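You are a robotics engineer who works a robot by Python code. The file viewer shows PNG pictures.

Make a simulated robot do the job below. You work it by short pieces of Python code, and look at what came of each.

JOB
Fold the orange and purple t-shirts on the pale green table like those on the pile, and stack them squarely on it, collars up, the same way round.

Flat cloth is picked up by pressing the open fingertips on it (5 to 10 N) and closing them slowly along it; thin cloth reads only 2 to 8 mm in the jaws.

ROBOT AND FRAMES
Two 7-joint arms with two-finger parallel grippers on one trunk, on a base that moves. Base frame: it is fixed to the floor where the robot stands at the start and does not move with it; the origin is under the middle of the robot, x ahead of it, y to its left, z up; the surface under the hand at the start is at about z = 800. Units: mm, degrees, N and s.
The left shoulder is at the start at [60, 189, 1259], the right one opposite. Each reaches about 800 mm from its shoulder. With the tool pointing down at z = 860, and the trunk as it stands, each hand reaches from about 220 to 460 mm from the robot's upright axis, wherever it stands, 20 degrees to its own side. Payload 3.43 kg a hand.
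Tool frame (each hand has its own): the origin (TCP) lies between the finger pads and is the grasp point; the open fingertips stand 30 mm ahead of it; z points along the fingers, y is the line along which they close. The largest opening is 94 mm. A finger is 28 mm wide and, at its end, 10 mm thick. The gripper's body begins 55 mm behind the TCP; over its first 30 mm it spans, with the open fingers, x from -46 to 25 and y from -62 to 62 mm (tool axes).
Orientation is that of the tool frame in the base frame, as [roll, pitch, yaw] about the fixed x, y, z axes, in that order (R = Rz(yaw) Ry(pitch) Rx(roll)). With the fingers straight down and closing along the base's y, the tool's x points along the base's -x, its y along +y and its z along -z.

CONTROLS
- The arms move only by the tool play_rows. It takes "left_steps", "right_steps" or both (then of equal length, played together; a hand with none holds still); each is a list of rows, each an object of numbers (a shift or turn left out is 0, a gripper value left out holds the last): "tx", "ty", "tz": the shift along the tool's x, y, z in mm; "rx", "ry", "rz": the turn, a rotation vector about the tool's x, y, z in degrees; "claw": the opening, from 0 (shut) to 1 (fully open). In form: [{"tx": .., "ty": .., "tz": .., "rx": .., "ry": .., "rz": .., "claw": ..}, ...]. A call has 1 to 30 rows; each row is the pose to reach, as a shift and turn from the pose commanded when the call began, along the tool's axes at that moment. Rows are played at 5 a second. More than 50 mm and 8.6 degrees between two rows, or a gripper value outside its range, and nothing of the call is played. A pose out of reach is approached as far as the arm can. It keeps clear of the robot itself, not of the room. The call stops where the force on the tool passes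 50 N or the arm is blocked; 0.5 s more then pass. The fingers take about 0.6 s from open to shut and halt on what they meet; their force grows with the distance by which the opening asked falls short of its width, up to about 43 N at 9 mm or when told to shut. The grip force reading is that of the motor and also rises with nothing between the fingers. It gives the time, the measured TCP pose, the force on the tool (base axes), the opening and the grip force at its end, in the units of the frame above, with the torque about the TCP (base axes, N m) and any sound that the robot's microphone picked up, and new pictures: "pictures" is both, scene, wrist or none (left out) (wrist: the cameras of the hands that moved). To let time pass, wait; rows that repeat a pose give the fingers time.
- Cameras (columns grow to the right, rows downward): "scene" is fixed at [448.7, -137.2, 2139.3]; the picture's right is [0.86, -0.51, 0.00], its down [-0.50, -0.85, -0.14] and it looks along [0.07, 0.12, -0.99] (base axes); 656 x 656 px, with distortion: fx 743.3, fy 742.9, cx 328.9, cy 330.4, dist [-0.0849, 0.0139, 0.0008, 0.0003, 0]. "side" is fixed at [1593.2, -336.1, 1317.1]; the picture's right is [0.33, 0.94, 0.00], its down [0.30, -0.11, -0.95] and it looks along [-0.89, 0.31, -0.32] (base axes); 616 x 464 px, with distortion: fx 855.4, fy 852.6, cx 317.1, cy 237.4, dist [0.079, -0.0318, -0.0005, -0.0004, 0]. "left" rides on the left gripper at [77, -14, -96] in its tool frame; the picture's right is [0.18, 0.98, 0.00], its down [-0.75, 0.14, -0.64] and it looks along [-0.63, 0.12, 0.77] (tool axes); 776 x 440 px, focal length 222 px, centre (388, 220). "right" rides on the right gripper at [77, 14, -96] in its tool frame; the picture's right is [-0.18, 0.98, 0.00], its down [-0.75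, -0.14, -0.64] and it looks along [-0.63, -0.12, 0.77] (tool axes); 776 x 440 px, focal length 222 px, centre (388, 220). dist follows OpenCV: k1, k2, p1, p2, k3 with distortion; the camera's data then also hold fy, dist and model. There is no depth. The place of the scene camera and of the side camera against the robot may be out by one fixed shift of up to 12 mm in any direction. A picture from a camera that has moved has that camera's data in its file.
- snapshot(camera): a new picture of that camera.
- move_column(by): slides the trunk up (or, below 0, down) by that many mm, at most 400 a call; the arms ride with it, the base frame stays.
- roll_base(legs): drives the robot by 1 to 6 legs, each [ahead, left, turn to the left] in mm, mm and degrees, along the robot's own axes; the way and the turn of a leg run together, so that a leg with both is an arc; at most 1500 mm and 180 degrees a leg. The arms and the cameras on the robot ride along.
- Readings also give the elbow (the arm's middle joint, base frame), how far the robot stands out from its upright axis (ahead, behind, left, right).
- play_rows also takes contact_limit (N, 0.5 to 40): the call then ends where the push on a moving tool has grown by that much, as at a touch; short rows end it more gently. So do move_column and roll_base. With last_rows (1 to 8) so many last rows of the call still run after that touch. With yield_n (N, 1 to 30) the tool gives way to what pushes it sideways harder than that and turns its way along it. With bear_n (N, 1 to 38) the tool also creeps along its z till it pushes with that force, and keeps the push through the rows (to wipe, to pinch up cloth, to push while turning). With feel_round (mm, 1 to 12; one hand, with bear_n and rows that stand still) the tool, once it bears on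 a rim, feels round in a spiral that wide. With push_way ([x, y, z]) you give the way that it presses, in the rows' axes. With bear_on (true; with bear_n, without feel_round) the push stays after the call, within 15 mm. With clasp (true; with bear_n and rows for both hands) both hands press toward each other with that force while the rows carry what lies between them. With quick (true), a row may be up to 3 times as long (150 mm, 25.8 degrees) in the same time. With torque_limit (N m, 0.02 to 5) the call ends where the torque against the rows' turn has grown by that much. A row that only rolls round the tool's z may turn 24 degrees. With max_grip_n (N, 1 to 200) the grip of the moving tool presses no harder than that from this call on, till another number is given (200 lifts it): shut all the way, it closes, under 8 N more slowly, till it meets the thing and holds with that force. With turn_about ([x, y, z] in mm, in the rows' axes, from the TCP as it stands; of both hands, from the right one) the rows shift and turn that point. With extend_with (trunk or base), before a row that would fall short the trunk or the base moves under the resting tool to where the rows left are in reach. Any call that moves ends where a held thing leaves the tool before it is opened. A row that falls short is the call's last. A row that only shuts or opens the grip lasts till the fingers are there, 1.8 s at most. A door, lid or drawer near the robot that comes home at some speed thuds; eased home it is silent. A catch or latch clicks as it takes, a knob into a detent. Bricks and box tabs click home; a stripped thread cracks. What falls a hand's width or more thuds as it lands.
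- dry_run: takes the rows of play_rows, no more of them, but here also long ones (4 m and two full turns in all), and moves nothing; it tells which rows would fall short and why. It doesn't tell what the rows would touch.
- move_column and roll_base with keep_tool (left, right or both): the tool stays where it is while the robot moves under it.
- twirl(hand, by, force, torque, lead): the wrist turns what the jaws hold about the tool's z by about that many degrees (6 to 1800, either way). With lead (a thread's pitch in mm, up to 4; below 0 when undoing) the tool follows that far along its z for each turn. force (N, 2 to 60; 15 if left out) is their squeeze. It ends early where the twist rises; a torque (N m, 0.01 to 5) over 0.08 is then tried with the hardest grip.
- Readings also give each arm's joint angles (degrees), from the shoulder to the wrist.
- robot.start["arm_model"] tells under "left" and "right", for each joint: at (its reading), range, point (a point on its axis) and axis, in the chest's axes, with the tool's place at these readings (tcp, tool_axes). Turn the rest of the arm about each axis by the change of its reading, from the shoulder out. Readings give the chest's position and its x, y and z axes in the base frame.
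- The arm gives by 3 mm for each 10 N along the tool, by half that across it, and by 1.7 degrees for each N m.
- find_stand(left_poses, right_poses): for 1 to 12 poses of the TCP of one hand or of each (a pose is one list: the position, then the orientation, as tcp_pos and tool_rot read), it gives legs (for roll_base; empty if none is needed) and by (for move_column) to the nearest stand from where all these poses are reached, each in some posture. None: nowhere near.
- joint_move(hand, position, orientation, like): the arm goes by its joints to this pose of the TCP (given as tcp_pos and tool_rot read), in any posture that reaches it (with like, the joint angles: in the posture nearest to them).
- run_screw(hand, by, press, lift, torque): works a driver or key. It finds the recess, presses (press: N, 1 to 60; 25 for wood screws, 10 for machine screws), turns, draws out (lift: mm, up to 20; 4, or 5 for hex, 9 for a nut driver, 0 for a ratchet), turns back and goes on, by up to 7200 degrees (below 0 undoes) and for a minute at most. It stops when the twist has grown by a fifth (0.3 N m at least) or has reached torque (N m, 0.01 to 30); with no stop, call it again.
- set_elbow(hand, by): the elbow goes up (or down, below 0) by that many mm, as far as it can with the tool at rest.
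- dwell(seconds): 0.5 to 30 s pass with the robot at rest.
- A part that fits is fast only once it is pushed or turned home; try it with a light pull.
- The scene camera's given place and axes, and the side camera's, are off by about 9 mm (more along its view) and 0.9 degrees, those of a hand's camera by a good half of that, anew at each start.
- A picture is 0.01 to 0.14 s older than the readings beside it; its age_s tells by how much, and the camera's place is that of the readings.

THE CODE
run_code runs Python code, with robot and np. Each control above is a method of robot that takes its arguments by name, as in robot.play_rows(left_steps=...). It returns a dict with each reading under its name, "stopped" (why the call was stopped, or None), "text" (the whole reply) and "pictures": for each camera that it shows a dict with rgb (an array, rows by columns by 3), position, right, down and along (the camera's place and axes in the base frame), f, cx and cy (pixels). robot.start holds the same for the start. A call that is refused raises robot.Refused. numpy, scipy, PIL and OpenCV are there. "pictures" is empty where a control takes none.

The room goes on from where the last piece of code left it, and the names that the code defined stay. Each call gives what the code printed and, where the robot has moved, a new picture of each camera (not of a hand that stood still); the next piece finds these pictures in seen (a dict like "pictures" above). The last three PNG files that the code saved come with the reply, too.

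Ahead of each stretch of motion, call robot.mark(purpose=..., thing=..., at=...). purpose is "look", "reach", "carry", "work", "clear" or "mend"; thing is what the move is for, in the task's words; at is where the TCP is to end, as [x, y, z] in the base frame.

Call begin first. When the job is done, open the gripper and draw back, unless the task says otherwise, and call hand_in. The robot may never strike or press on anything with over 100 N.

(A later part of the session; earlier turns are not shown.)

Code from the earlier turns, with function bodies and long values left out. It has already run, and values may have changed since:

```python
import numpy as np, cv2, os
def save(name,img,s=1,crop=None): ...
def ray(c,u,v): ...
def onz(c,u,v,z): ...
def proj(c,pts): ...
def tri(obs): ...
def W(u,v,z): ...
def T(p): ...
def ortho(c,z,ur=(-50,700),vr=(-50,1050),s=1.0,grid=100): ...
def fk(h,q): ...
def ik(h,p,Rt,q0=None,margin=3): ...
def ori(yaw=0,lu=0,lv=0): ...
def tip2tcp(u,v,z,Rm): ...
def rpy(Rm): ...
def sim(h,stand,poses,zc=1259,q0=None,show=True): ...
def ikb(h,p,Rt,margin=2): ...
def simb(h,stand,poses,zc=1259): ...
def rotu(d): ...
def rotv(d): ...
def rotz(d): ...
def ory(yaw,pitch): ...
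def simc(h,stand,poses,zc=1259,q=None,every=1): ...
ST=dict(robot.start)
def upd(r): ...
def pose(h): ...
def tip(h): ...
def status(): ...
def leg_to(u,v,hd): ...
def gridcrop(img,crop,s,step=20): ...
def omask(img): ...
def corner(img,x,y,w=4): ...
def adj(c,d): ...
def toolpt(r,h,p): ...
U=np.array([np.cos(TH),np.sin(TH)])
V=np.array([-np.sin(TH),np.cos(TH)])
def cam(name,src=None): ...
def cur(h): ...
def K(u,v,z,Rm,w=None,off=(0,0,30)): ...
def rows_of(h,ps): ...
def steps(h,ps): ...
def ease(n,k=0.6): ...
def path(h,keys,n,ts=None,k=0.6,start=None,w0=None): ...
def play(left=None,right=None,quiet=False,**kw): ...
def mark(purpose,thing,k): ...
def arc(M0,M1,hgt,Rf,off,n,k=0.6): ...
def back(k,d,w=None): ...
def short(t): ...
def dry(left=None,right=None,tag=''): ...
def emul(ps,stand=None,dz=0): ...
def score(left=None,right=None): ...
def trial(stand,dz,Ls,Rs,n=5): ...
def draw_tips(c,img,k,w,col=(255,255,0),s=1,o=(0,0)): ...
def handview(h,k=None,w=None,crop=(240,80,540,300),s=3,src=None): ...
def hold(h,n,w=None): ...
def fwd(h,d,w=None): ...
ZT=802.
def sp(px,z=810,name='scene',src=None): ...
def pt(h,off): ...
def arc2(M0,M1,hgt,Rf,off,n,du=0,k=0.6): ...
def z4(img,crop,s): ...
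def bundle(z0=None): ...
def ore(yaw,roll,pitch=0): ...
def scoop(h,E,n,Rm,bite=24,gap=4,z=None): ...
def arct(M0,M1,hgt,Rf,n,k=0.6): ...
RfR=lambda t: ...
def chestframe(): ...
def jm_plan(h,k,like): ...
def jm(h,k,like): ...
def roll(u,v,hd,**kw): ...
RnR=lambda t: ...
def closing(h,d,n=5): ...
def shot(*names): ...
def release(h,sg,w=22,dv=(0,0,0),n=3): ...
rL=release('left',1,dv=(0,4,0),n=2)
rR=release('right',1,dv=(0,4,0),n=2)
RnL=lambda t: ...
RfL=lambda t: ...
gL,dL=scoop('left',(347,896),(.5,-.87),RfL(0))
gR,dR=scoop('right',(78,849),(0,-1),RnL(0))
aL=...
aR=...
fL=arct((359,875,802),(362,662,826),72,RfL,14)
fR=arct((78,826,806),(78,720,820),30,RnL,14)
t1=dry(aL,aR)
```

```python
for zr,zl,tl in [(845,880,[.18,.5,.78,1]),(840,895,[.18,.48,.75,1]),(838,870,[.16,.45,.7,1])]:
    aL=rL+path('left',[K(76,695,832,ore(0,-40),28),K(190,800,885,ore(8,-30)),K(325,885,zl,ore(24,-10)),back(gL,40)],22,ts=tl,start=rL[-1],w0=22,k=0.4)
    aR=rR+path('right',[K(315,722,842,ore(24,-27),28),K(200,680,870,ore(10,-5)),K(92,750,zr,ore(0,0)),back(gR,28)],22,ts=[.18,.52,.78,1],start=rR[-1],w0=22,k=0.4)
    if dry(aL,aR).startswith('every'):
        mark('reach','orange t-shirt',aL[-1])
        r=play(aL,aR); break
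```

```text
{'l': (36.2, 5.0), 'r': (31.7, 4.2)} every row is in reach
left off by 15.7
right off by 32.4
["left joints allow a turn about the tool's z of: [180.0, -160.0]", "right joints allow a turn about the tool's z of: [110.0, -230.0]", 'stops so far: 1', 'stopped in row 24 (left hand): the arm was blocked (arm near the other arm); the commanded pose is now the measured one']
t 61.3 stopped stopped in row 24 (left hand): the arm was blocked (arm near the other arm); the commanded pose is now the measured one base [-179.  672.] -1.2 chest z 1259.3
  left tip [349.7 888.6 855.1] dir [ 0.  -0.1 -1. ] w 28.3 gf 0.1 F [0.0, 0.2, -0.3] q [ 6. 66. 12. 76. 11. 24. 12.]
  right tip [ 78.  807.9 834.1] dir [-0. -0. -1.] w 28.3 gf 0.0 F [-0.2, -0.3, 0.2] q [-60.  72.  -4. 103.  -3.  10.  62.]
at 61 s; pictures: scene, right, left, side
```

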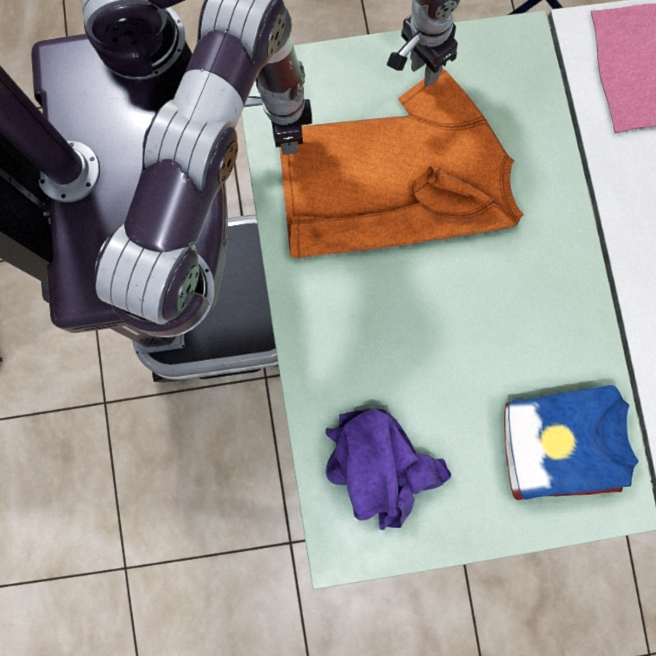

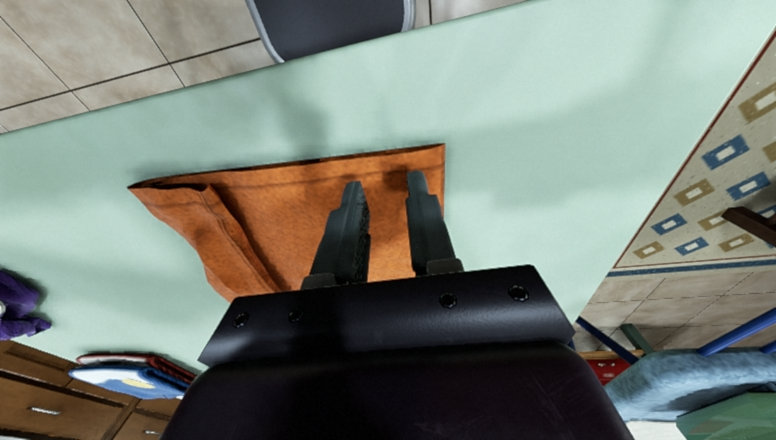

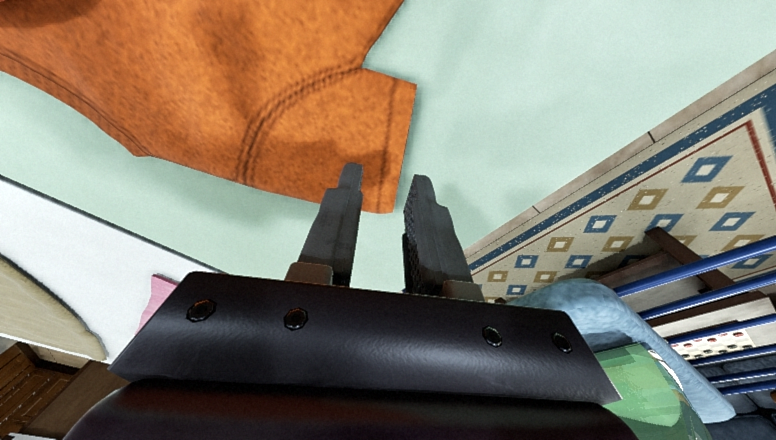

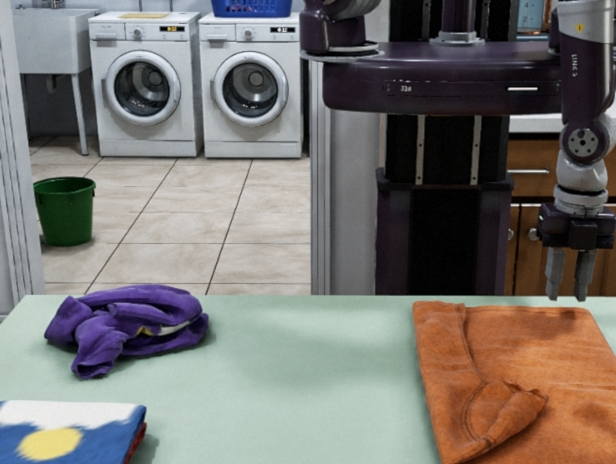

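```python
save('a.png',ortho(cam('scene'),808,(0,550),(520,960),1.6,50))
for h,n,px in(('right','hemL',(445,144)),('right','edge',(445,190)),('right','fold',(128,187)),('left','cuffN',(416,85)),('left','cuffT',(394,212)),('left','pit',(362,67)),('left','neckL',(136,156))): print(n,sp(px,806,h))
c,Rc=chestframe()
for h,q in(('right',ST['right_joint angles']),('left',ST['left_joint angles']),('right',[-60,54,49,60,-3,19,65])):
    print(h,[T(Rc@p+c).round().tolist() for p in fk(h,q)[2][1:6]])
print(ST['right_elbow'])
```

```text
hemL [ 63.4 850.8]
edge [101.4 849.7]
fold [ 53.6 584.3]
cuffN [299.2 871. ]
cuffT [391.9 928. ]
pit [314.1 836.6]
neckL [499.8 712.3]
right [[-120.0, 485.0, 1260.0], [-42.0, 614.0, 1307.0], [41.0, 752.0, 1333.0], [65.0, 792.0, 1252.0], [78.0, 814.0, 1070.0]]
left [[-114.0, 862.0, 1260.0], [31.0, 876.0, 1323.0], [192.0, 892.0, 1320.0], [261.0, 898.0, 1256.0], [340.0, 906.0, 1090.0]]
right [[-120.0, 485.0, 1260.0], [-54.0, 595.0, 1353.0], [21.0, 721.0, 1283.0], [51.0, 771.0, 1211.0], [79.0, 817.0, 1035.0]]
[587.0, 344.0, 1333.1]
at 61 s; pictures: a.png
```

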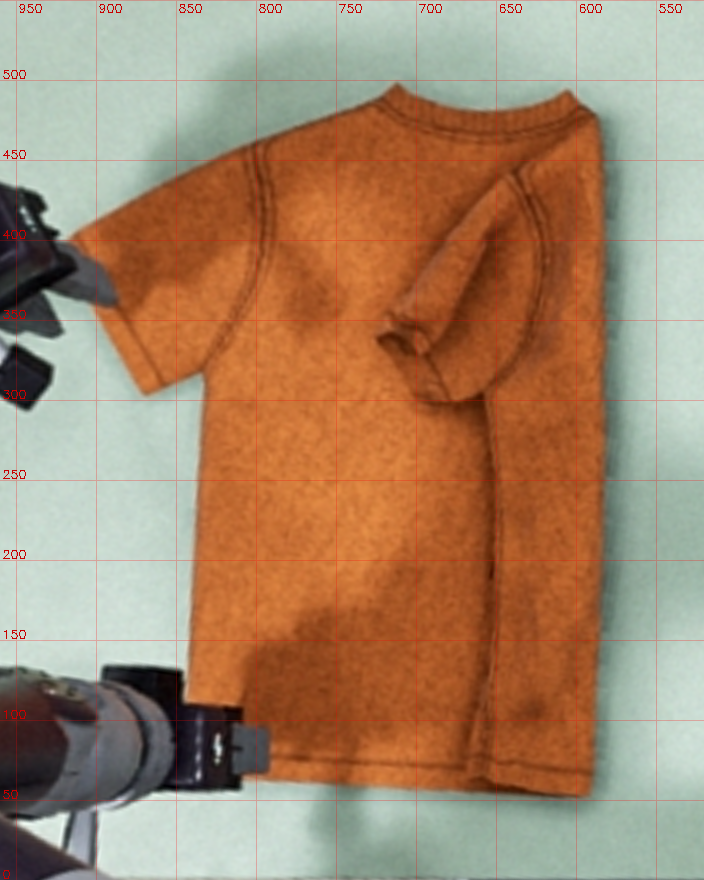

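```python
RnL=lambda t: ore(0,-2+42*t)
RfL=lambda t: ore(31.5-58*t,-2+30*t)
ZC={'left':802.,'right':802.}
gL,dL=scoop('left',(345.5,899.5),(.524,-.852),RfL(0)); gR,dR=scoop('right',(80,850),(0,-1),RnL(0))
mark('reach','orange t-shirt',gR)
r=upd(robot.set_elbow(hand='right',by=-45)); status(); print(T(ST['right_elbow']))
fL=arct((358,879,803),(350,634,826),78,RfL,15); fR=arct((80,826,804),(76,694,818),34,RnL,15)
aL=path('left',[back(gL,2)],6); aR=path('right',[back(gR,18),back(gR,2)],6)
if dry(aL+fL,aR+fR).startswith('every'):
    r=play(aL,aR,quiet=True)
    if not r['stopped']: play(hold('left',4),hold('right',4),bear_n=6)
```

```text
t 63.0 stopped None base [-179.  672.] -1.2 chest z 1259.3
  left tip [349.7 889.  854.9] dir [ 0.  -0.1 -1. ] w 28.3 gf 0.2 F [0.2, 0.1, -0.4] q [ 6. 66. 12. 76. 11. 24. 12.]
  right tip [ 78.1 808.2 834. ] dir [-0. -0. -1.] w 28.3 gf 0.1 F [-0.1, -0.1, 0.1] q [-60.  72.  -4. 103.  -3.  10.  62.]
[  40.1  750.7 1333.1]
 {'l': (34.7, 5.7), 'r': (19.7, 3.6)} every row is in reach
["left joints allow a turn about the tool's z of: [180.0, -110.0]", "right joints allow a turn about the tool's z of: [110.0, -230.0]", 'stops so far: 2', 'stopped in row 3 (left hand): the arm was blocked (arm near the other arm); the commanded pose is now the measured one']
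at 64 s; pictures: scene, right, left, side
```

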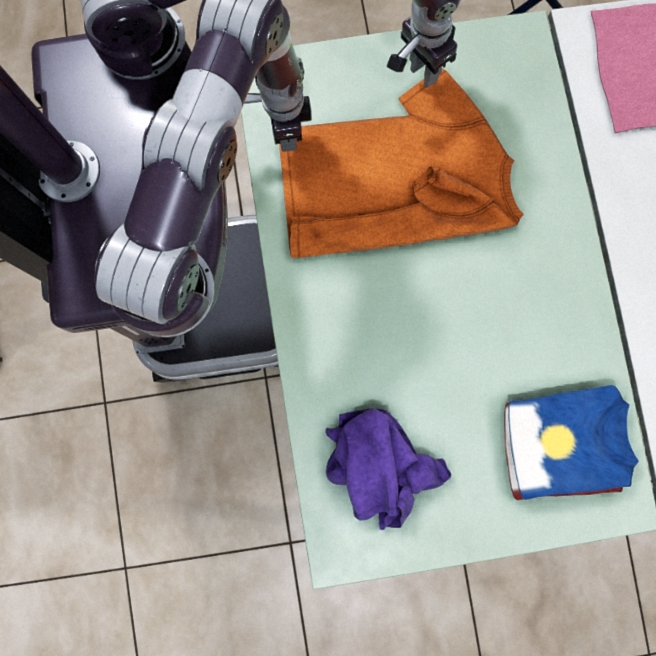

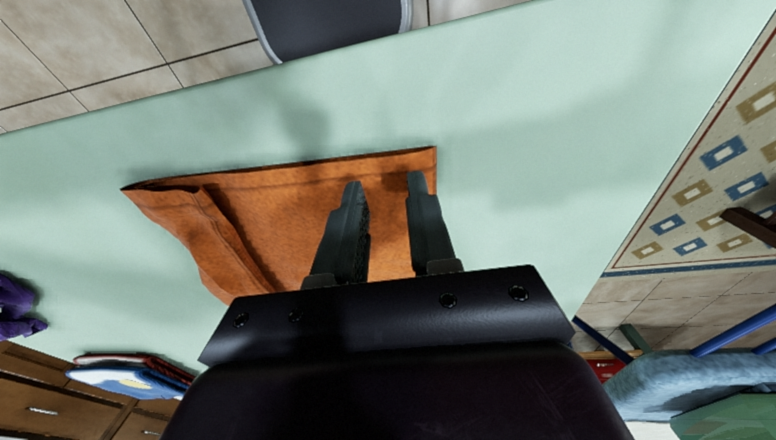

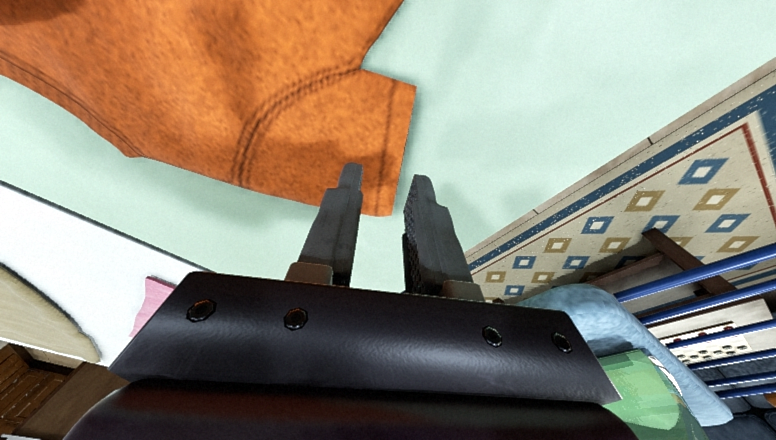

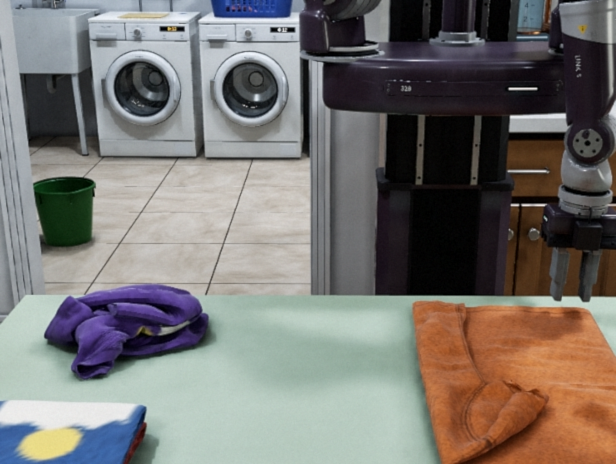

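```python
q1=jm_plan('right',back(gR,20),[-61,40,72,42,-3,25,63])
c,Rc=chestframe(); print([T(Rc@p+c).round().tolist() for p in fk('right',q1)[2][1:6]])
try:
    jm('right',back(gR,20),q1); status(); print(T(ST['right_elbow']))
except robot.Refused as e: print('refused',e)
```

```text
[-62.  48.  65.  37.  -2.  32.  63.] 0.0 0.0 [[76.0, 813.0, 834.0], [81.0, 823.0, 831.0], [84.0, 831.0, 828.0], [86.0, 837.0, 825.0], [87.0, 841.0, 823.0], [87.0, 844.0, 822.0], [86.0, 845.0, 821.0], [83.0, 844.0, 821.0], [80.0, 841.0, 822.0]]
[[-121.0, 485.0, 1260.0], [-64.0, 588.0, 1367.0], [0.0, 704.0, 1274.0], [36.0, 768.0, 1216.0], [80.0, 849.0, 1057.0]]
t 66.5 stopped None base [-179.  672.] -1.2 chest z 1259.3
  left tip [349.3 889.2 850.6] dir [ 0.  -0.1 -1. ] w 28.3 gf 0.0 F [-0.3, 0.0, -0.2] q [ 6. 67. 12. 75. 10. 24. 13.]
  right tip [ 80.5 840.9 821.4] dir [-0. -0. -1.] w 28.3 gf 0.1 F [-0.1, -0.2, 0.1] q [-62.  77.  -5.  94.  -3.  16.  64.]
[  32.   761.4 1312. ]
at 67 s; pictures: scene, right, side
```

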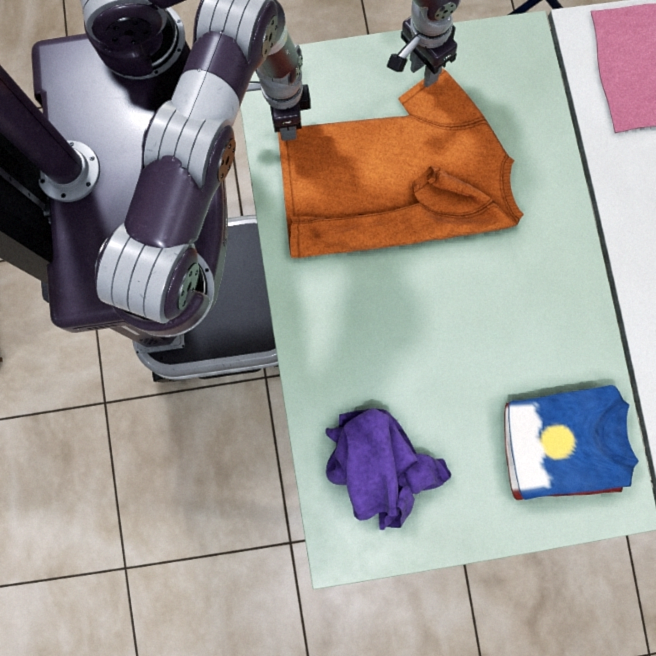

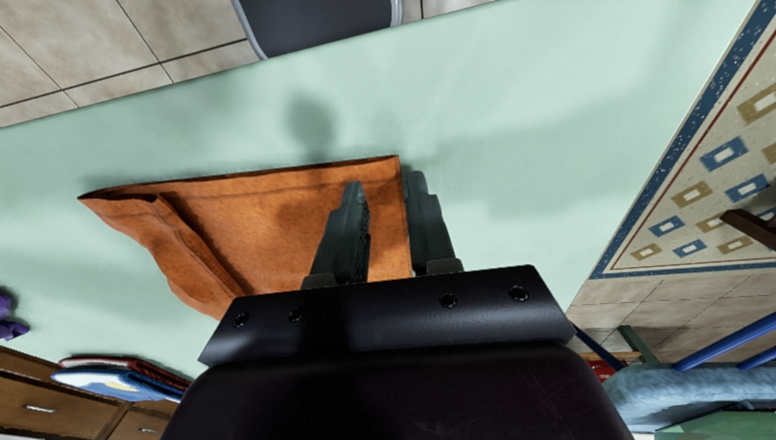

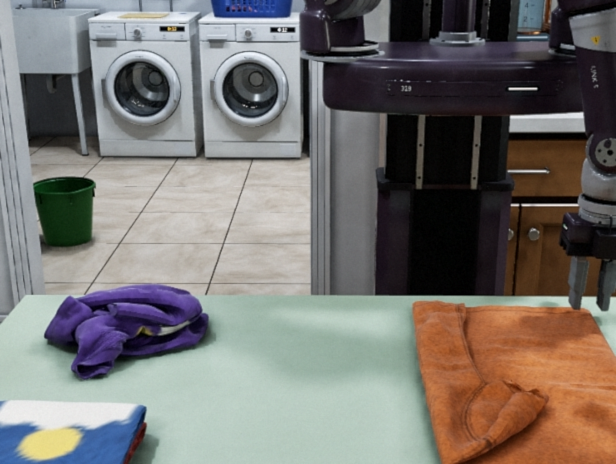

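```python
aR=path('right',[back(gR,1)],3,k=0.2)
r=play(None,aR+[aR[-1]]*3,bear_n=6)
if not r['stopped'] and r['right_wrist_force'][2]>3.5:
    mark('work','orange t-shirt',pose('right'))
    r=play(None,closing('right',dR),bear_n=5.5)
```

```text
right off by 12.6
["right joints allow a turn about the tool's z of: [100.0, -230.0]", 'the right forearm leant on something, up to 5 N', 'stops so far: 3', 'stopped in row 3 (left hand): the arm was blocked (arm near the other arm); the commanded pose is now the measured one']
t 67.5 stopped stopped in row 3 (left hand): the arm was blocked (arm near the other arm); the commanded pose is now the measured one base [-179.  672.] -1.2 chest z 1259.3
  left tip [349.1 889.1 850.7] dir [ 0.  -0.1 -1. ] w 28.3 gf 0.0 F [-0.2, 0.0, -0.1] q [ 6. 67. 12. 75. 10. 24. 13.]
  right tip [ 79.3 840.8 815.5] dir [-0. -0. -1.] w 28.3 gf 0.1 F [-0.3, -0.1, 0.0] q [-62.  78.  -5.  94.  -3.  15.  64.]
at 68 s; pictures: scene, right, side
```

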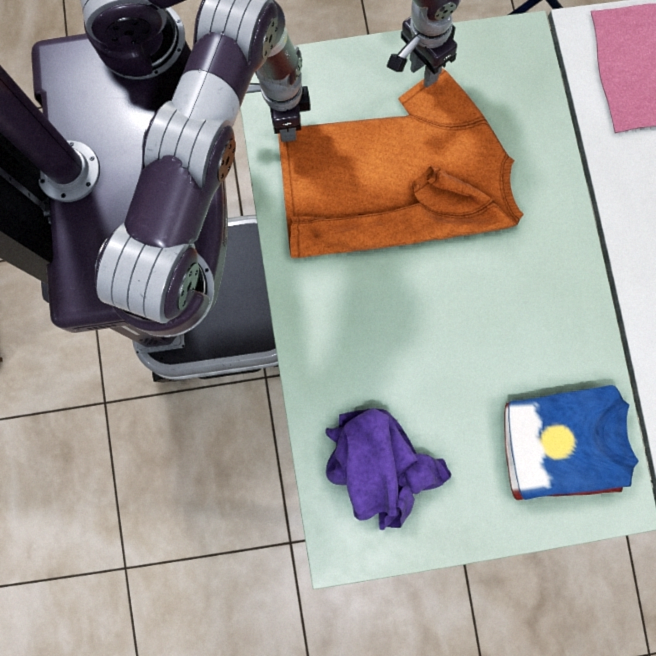

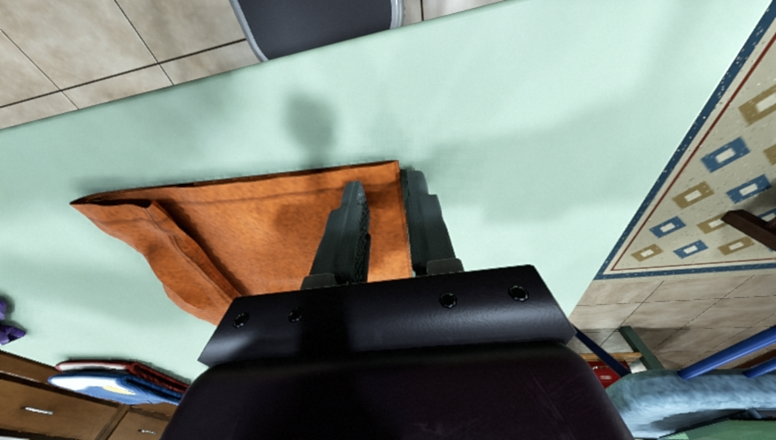

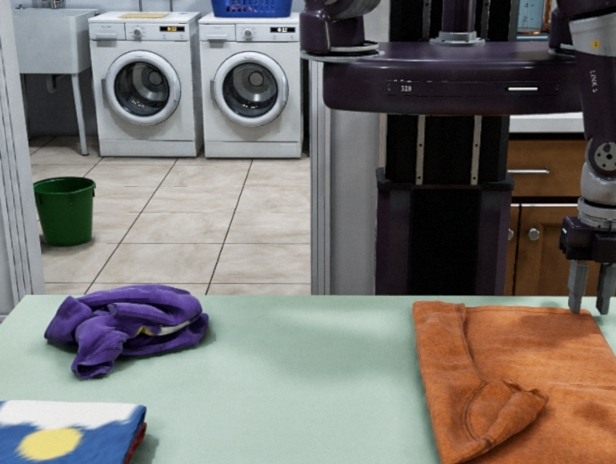

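```python
kL=K(325,975,885,ore(31.5,0),28)
aL=path('left',[kL],6)
if dry(aL).startswith('every'):
    mark('mend','orange t-shirt',kL)
    r=play(aL)
    if not r['stopped']:
        mark('reach','orange t-shirt',gR)
        aR=path('right',[back(gR,1)],2,k=0.2)
        r=play(None,aR+[aR[-1]]*4,bear_n=6)
        if not r['stopped'] and r['right_wrist_force'][2]>3.5:
            mark('work','orange t-shirt',pose('right'))
            r=play(None,closing('right',dR),bear_n=5.5)
```

```text
{'l': (19.7, 1.2)} every row is in reach
["left joints allow a turn about the tool's z of: [190.0, -150.0]", 'stops so far: 3']
t 69.9 stopped None base [-179.  672.] -1.2 chest z 1259.2
  left tip [325.6 975.2 885.8] dir [ 0. -0. -1.] w 28.3 gf 0.1 F [0.3, -0.1, 0.3] q [15. 61. 13. 80.  0. 26. 17.]
  right tip [ 79.4 840.7 815.4] dir [-0. -0. -1.] w 28.3 gf 0.1 F [-0.1, -0.1, -0.1] q [-62.  78.  -5.  94.  -3.  15.  64.]
["right joints allow a turn about the tool's z of: [100.0, -240.0]", 'stops so far: 3']
t 71.2 stopped None base [-179.  672.] -1.2 chest z 1259.2
  left tip [325.1 974.3 885.5] dir [ 0. -0. -1.] w 28.3 gf 0.0 F [0.3, -0.2, -0.3] q [15. 61. 13. 80.  0. 26. 17.]
  right tip [ 80.4 840.5 803.5] dir [-0. -0. -1.] w 28.3 gf 0.0 F [0.4, 0.6, 6.0] q [-62.  80.  -5.  92.  -4.  15.  65.]
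["right joints allow a turn about the tool's z of: [100.0, -240.0]", 'stops so far: 3']
t 72.6 stopped None base [-179.  672.] -1.2 chest z 1259.2
  left tip [325.  974.3 885.5] dir [ 0. -0. -1.] w 28.3 gf 0.0 F [0.1, -0.1, -0.2] q [15. 61. 13. 80.  0. 26. 17.]
  right tip [ 81.1 828.2 804.3] dir [-0. -0. -1.] w 2.5 gf 42.5 F [0.0, 1.6, 5.6] q [-61.  79.  -4.  94.  -4.  13.  64.]
at 73 s; pictures: scene, right, left, side
```

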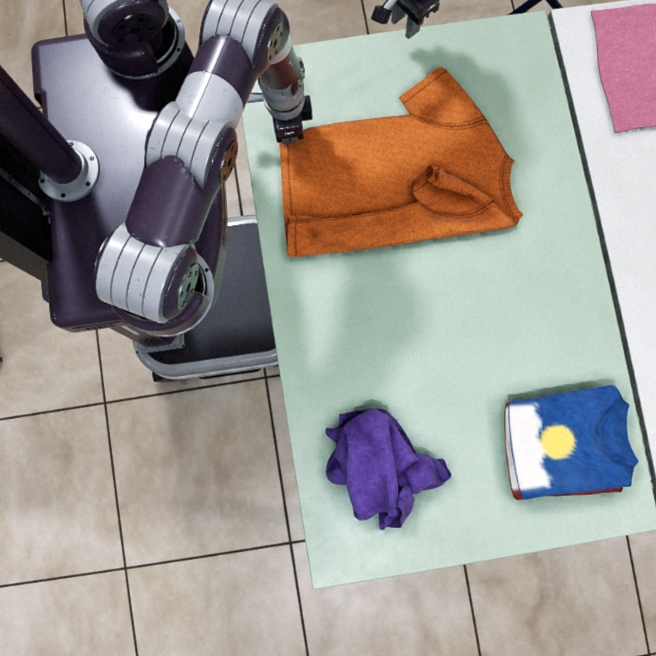

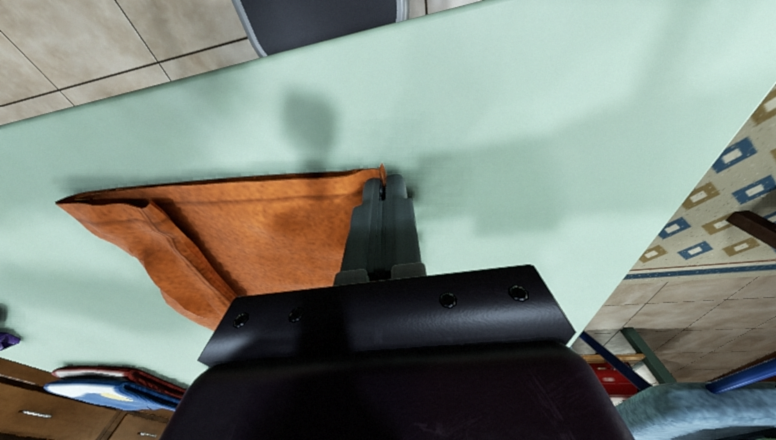

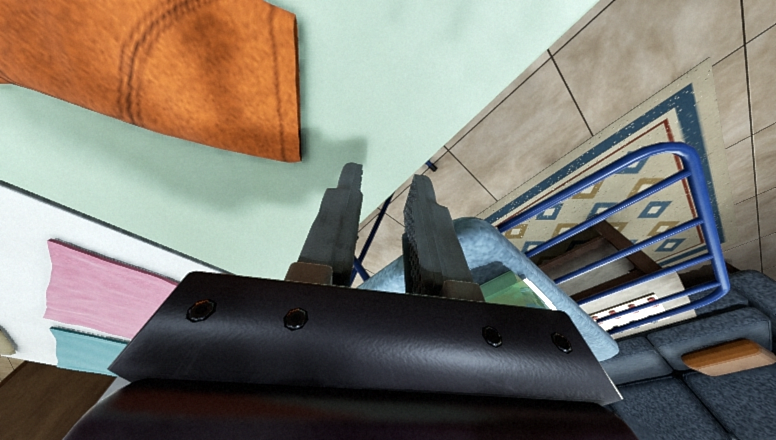

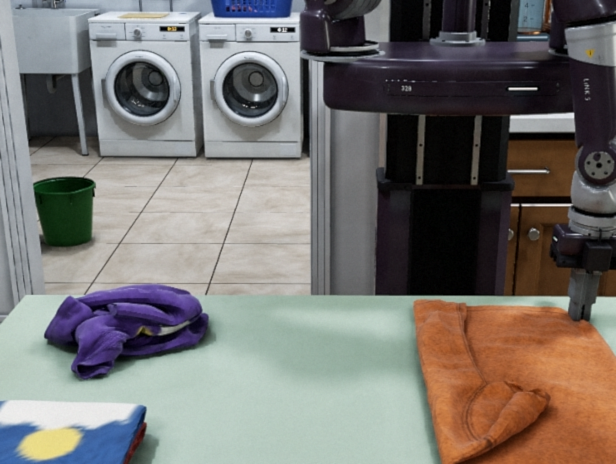

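```python
kR=K(86,778,836,RnL(0.45))
aR=path('right',[K(82,815,822,RnL(0.15)),kR],7,k=0.5)+[kR]*3
aL=path('left',[back(gL,22)],10,k=0.9)
if dry(aL,aR).startswith('every'):
    mark('reach','orange t-shirt',gL)
    r=play(aL,aR,pictures='both'); pc=r['pictures']
    save('a.png',np.hstack([handview('left',gL,crop=(280,60,480,260),s=3,src=pc),ortho(cam('scene',pc),808,(0,550),(520,960),600/550,50)]))
```

```text
{'l': (15.1, 0.3), 'r': (11.8, 3.3)} every row is in reach
["left joints allow a turn about the tool's z of: [190.0, -150.0]", "right joints allow a turn about the tool's z of: [270.0, -160.0]", 'stops so far: 3']
t 75.9 stopped None base [-179.  672.] -1.2 chest z 1259.0
  left tip [350.5 891.7 825.1] dir [ 0. -0. -1.] w 28.3 gf 0.1 F [0.0, 0.0, -0.4] q [ 5. 72. 12. 70.  4. 25. 24.]
  right tip [ 84.5 777.1 834.3] dir [ 0.   0.3 -1. ] w 2.4 gf 42.8 F [0.0, -0.1, 0.8] q [-49.  22.  94.  46.  67.  12. -17.]
at 76 s; pictures: scene, right, left, side, a.png
```

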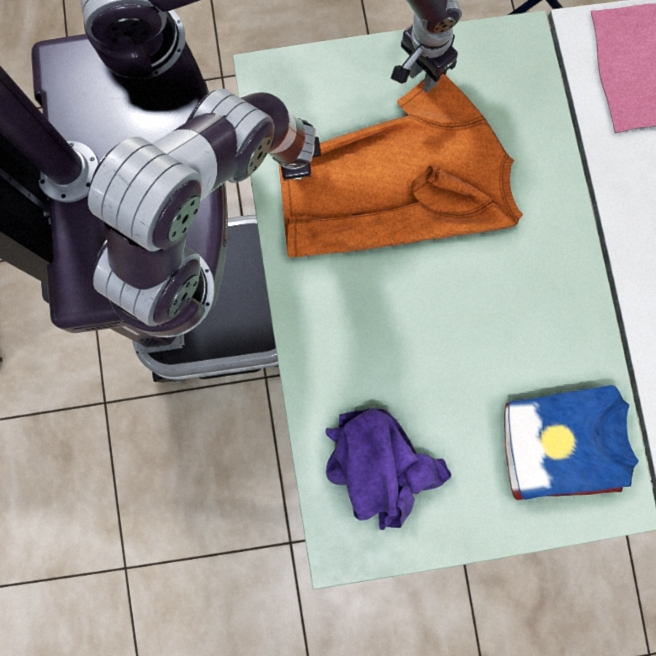

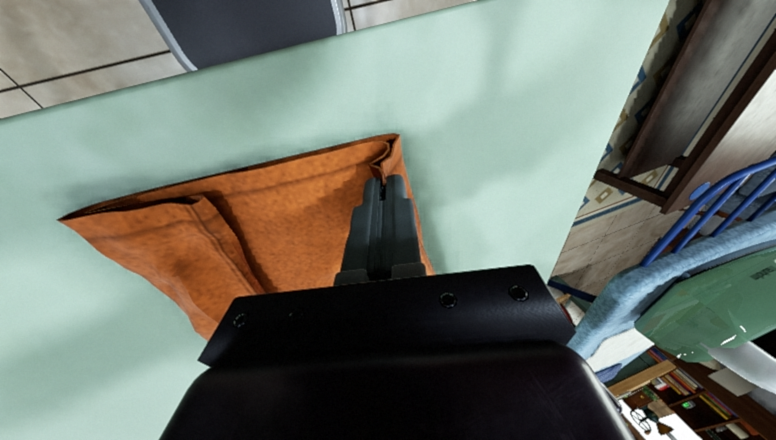

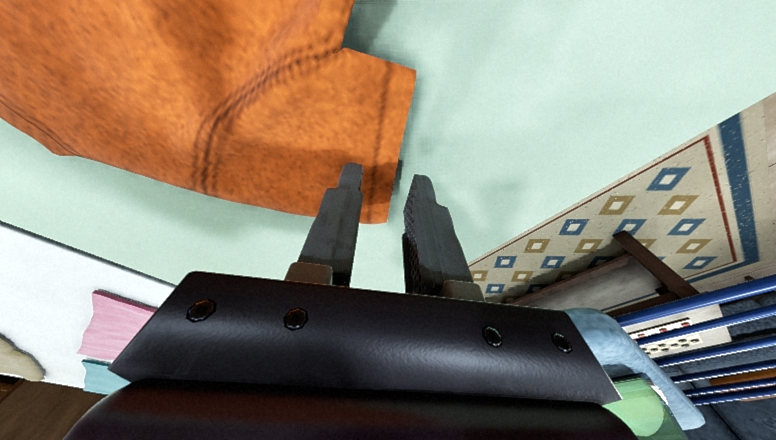

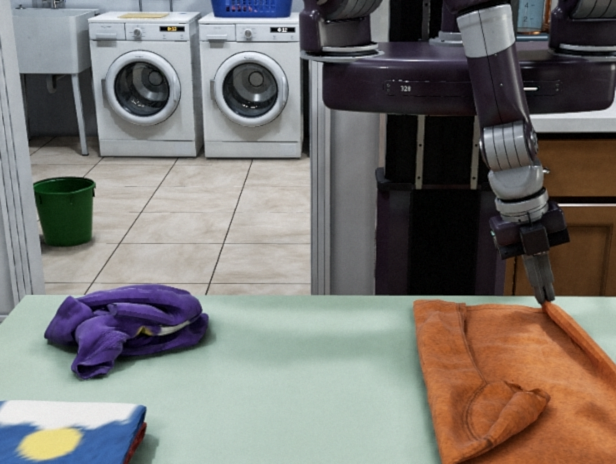

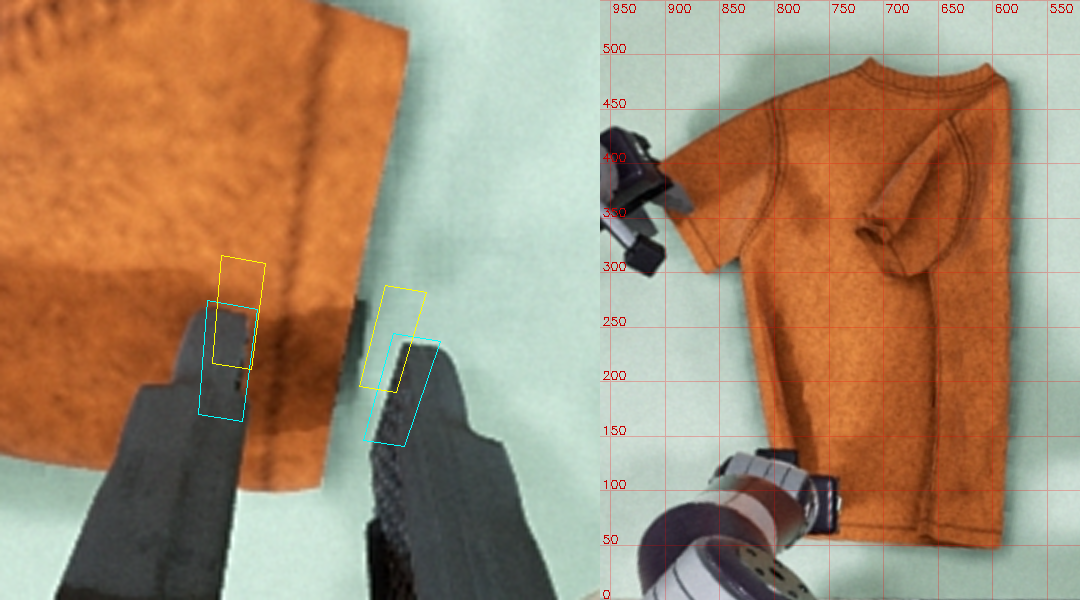

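```python
print(sp((416,71),806,'left'),sp((387,223),806,'left'))
E=(sp((416,71),806,'left')+sp((387,223),806,'left'))/2; print(E)
gL,dL=scoop('left',E,(.54,-.84),ore(32.5,-2))
aL=path('left',[back(gL,2)],3,k=0.2)
r=play(aL+[aL[-1]]*3,bear_n=6)
if not r['stopped'] and r['left_wrist_force'][2]>3:
    mark('work','orange t-shirt',pose('left'))
    r=play(closing('left',dL),bear_n=5.5)
    if r['left_width']>1.2:
        m=tip('left')
        fL=arct(m+[0,0,2],(348,640,826),76,RfL,16); fR=path('right',[K(82,745,836,RnL(.7)),K(76,696,819,RnL(1))],16,k=0.8)
        if dry(fL,fR).startswith('every'):
            mark('work','orange t-shirt',fL[-1])
            r=play(fL,fR,pictures='both'); pc=r['pictures']
            save('a.png',np.hstack([ortho(cam('scene',pc),810,(0,550),(500,900),1.3,50),ortho(cam('left',pc),810,(0,550),(500,900),1.3,50)]))
```

```text
[294.1 863.6] [385.3 924.5]
[339.7 894.1]
left off by 5.1
["left joints allow a turn about the tool's z of: [190.0, -150.0]", 'stops so far: 3']
t 77.5 stopped None base [-179.  672.] -1.2 chest z 1259.1
  left tip [346.1 886.  799. ] dir [ 0. -0. -1.] w 28.2 gf 0.0 F [-0.7, 1.4, 6.4] q [ 5. 76. 13. 67.  5. 23. 24.]
  right tip [ 84.4 777.1 834.2] dir [ 0.   0.3 -1. ] w 2.4 gf 43.2 F [0.0, 0.0, 1.0] q [-49.  22.  94.  46.  67.  12. -17.]
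["left joints allow a turn about the tool's z of: [190.0, -140.0]", 'stops so far: 3']
t 78.9 stopped None base [-179.  672.] -1.2 chest z 1259.2
  left tip [352.6 875.6 799.7] dir [ 0. -0. -1.] w 2.4 gf 42.5 F [-0.7, 1.7, 5.4] q [ 4. 77. 12. 66.  4. 25. 26.]
  right tip [ 84.2 777.1 834.4] dir [ 0.   0.3 -1. ] w 2.4 gf 42.6 F [0.1, 0.1, 1.2] q [-49.  22.  94.  46.  67.  12. -17.]
 {'l': (31.4, 5.3), 'r': (8.7, 2.0)} every row is in reach
["left joints allow a turn about the tool's z of: [200.0, -130.0]", "right joints allow a turn about the tool's z of: [60.0, -70.0]", 'stops so far: 3']
t 83.3 stopped None base [-179.  672.] -1.2 chest z 1258.1
  left tip [346.5 639.1 823.7] dir [ 0.2  0.4 -0.9] w 2.4 gf 42.3 F [-0.5, 0.2, -0.2] q [-37.  90.   4.  44. -36.  53.  36.]
  right tip [ 75.1 694.8 817.6] dir [ 0.   0.6 -0.8] w 2.4 gf 43.7 F [-0.1, -0.5, 2.3] q [ -18.   36.   88.   64.  116.   43. -102.]
at 84 s; pictures: scene, right, left, side, a.png
```

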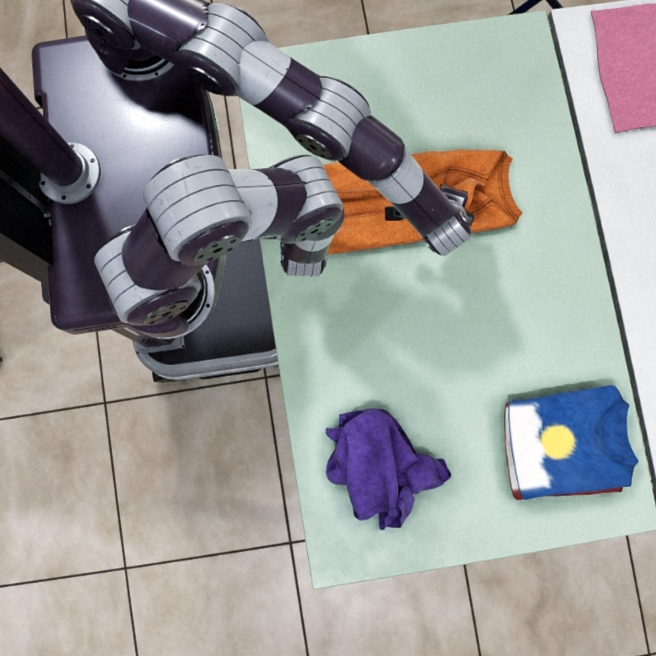

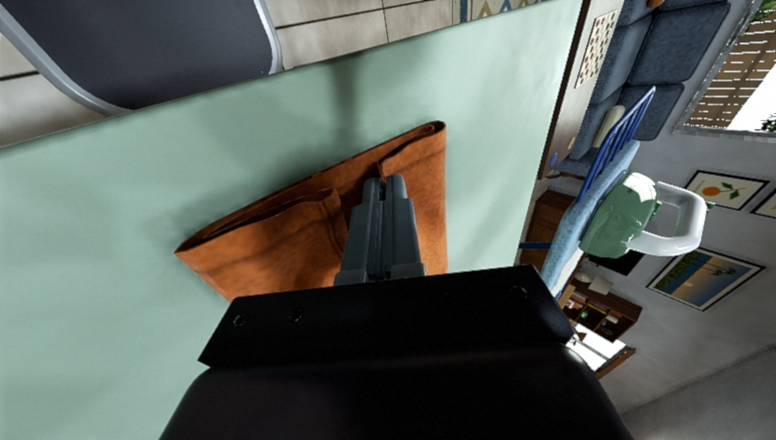

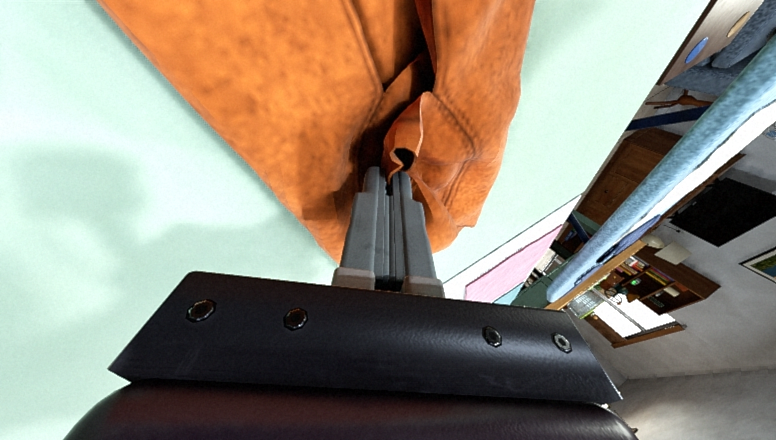

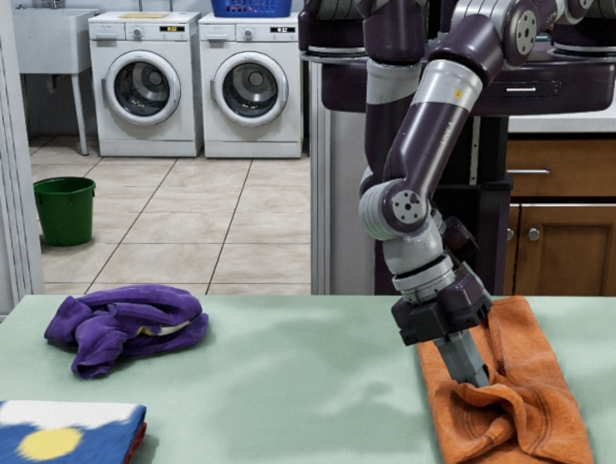

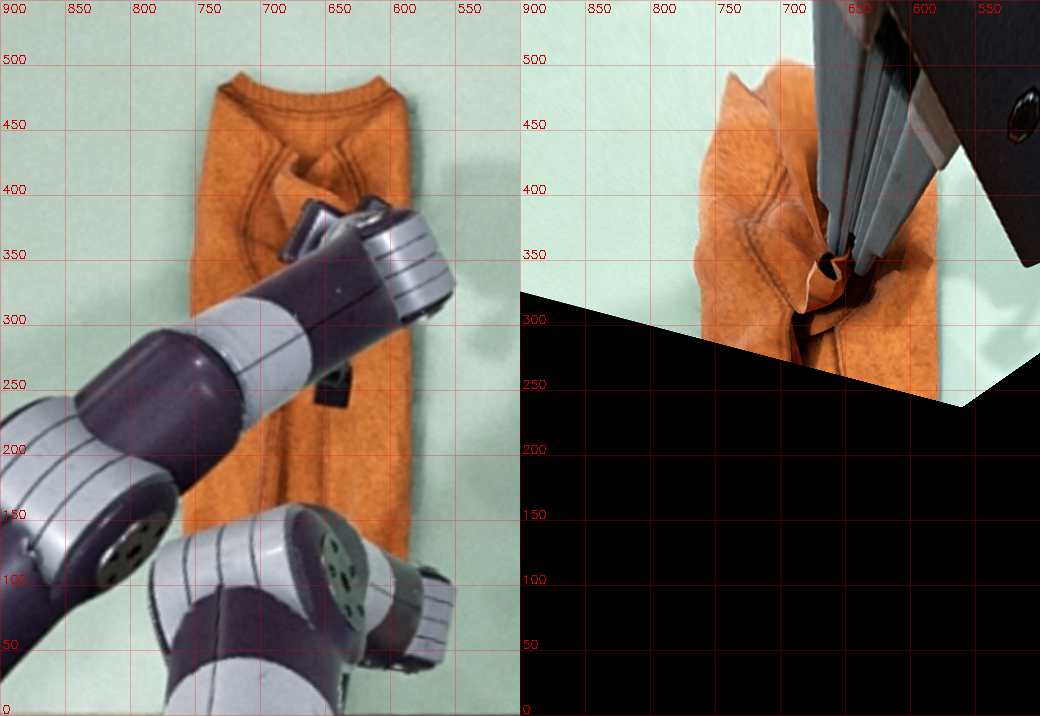

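```python
def oru(side,roll=0,lean=18,yaw=0):
    """closing along u, camera outward; side +1 left, -1 right; fingers swung by roll toward +u and by lean toward the other hand"""
    return rotz(yaw)@rotv(-roll)@ory(-90*side,lean)
rL=release('left',-1,dv=(0,-7,0),n=2); rR=release('right',-1,dv=(0,-4,0),n=2)
hL=K(68,738,ZT+45,oru(1,2,18,-2),32); hR=K(62,609,ZT+45,oru(-1,2,18,-2),32)
ok=False
for n in (24,):
    aL=rL+path('left',[K(346,598,848,ore(-26,27),28),K(250,680,900,rotz(-50)@ori(0,8,0)),K(130,740,880,oru(1,5,14,12)),hL],n,ts=[.15,.45,.78,1],start=rL[-1],w0=22,k=0.4)
    aR=rR+path('right',[K(76,652,838,ore(0,40),28),K(70,610,870,rotu(30)@ori(40)),hR],n,ts=[.18,.55,1],start=rR[-1],w0=22,k=0.4)
    if dry(aL,aR).startswith('every'):
        mark('reach','orange t-shirt',hL)
        r=play(aL,aR,pictures='both'); pc=r['pictures']
        save('a.png',np.hstack([ortho(cam('scene',pc),810,(0,550),(500,850),1.3,50),ortho(cam('left',pc),808,(0,550),(500,850),1.3,50),ortho(cam('right',pc),808,(0,550),(500,850),1.3,50)]))
        break
```

```text
{'l': (29.0, 6.3), 'r': (10.1, 5.6)} left hand would fall short: row 4, 5, 6, 7, 13, 21, 22, 23, 24, 25, 26 (row 4: joint 6 at its end; short by 14.0 mm and 0.0 degrees)
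right hand would fall short: row 23, 24, 25, 26 (row 23: joint 3, 7 at its end; short by 5.0 mm and 5.0 degrees)
at 86 s; pictures: scene, side
```

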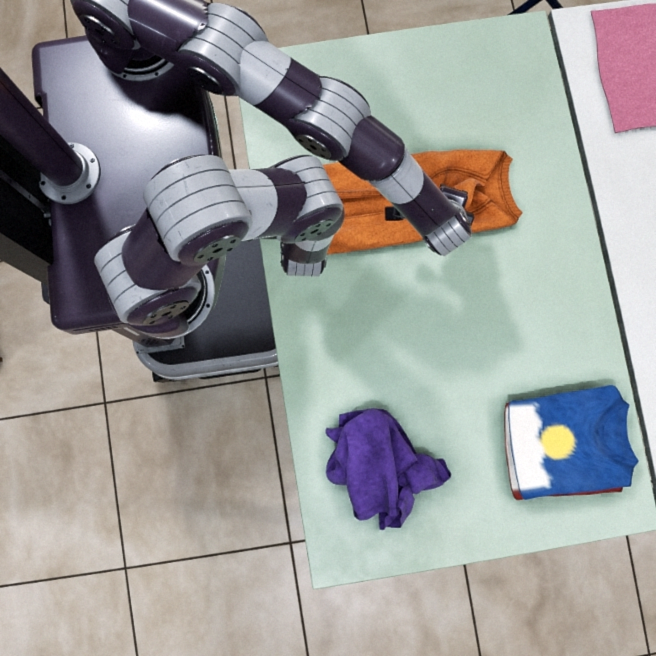

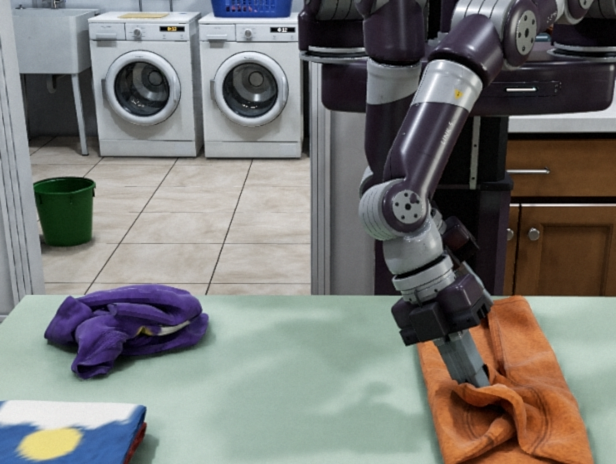

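```python
def oru(side,roll=0,lean=21,yaw=0):
    """closing along u, camera inward; side +1 left, -1 right; fingers swung by roll toward +u and by lean toward the other hand"""
    return rotz(yaw)@rotv(-roll)@ory(90*side,-lean)
def ok(t): return t.startswith('every')
hL=K(68,734,ZT+45,oru(1,2,22,-2),36); hR=K(62,612,ZT+45,oru(-1,2,22,-2),36)
rL=[K(346,636,826,ore(-25.5,27),12),K(346,634,830,ore(-25.5,26),22)]
done=False
for a,b in [(0.42,0.72),(0.38,0.65),(0.5,0.78)]:
    n=26
    aL=rL+path('left',[K(342,606,852,ore(-20,15),28),K(300,680,890,rotu(-10)@ori(20)),K(170,740,880,oru(1,0,24,-30)),hL],n,ts=[.16,a,b,1],start=rL[-1],w0=22,k=0.3)
    aR=rR+path('right',[K(76,652,838,ore(0,40),28),K(72,600,865,rotu(30)@ori(-45)),hR],n,ts=[.16,.55,1],start=rR[-1],w0=22,k=0.3)
    if ok(dry(aL,aR)):
        mark('reach','orange t-shirt',hL)
        r=play(aL,aR,pictures='both'); pc=r['pictures']
        save('a.png',np.hstack([ortho(cam('scene',pc),810,(0,550),(500,850),1.3,50),ortho(cam('left',pc),808,(0,550),(500,850),1.3,50),ortho(cam('right',pc),808,(0,550),(500,850),1.3,50)]))
        break
```

```text
{'l': (23.7, 7.9), 'r': (10.7, 5.2)} every row is in reach
["left joints allow a turn about the tool's z of: [150.0, -220.0]", "right joints allow a turn about the tool's z of: [220.0, -150.0]", 'stops so far: 3']
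t 91.7 stopped None base [-179.  672.] -1.2 chest z 1260.9
  left tip [ 67.2 735.3 844.2] dir [ 0.  -0.4 -0.9] w 34.4 gf 0.1 F [0.7, 0.0, 0.0] q [-12.  20.  86.  86. 127.  27. -29.]
  right tip [ 61.3 612.1 845.4] dir [ 0.1  0.4 -0.9] w 34.4 gf 0.1 F [-0.4, -0.2, 1.3] q [-14.  30.  72.  96. 140.  33. -39.]
at 92 s; pictures: scene, right, left, side, a.png
```

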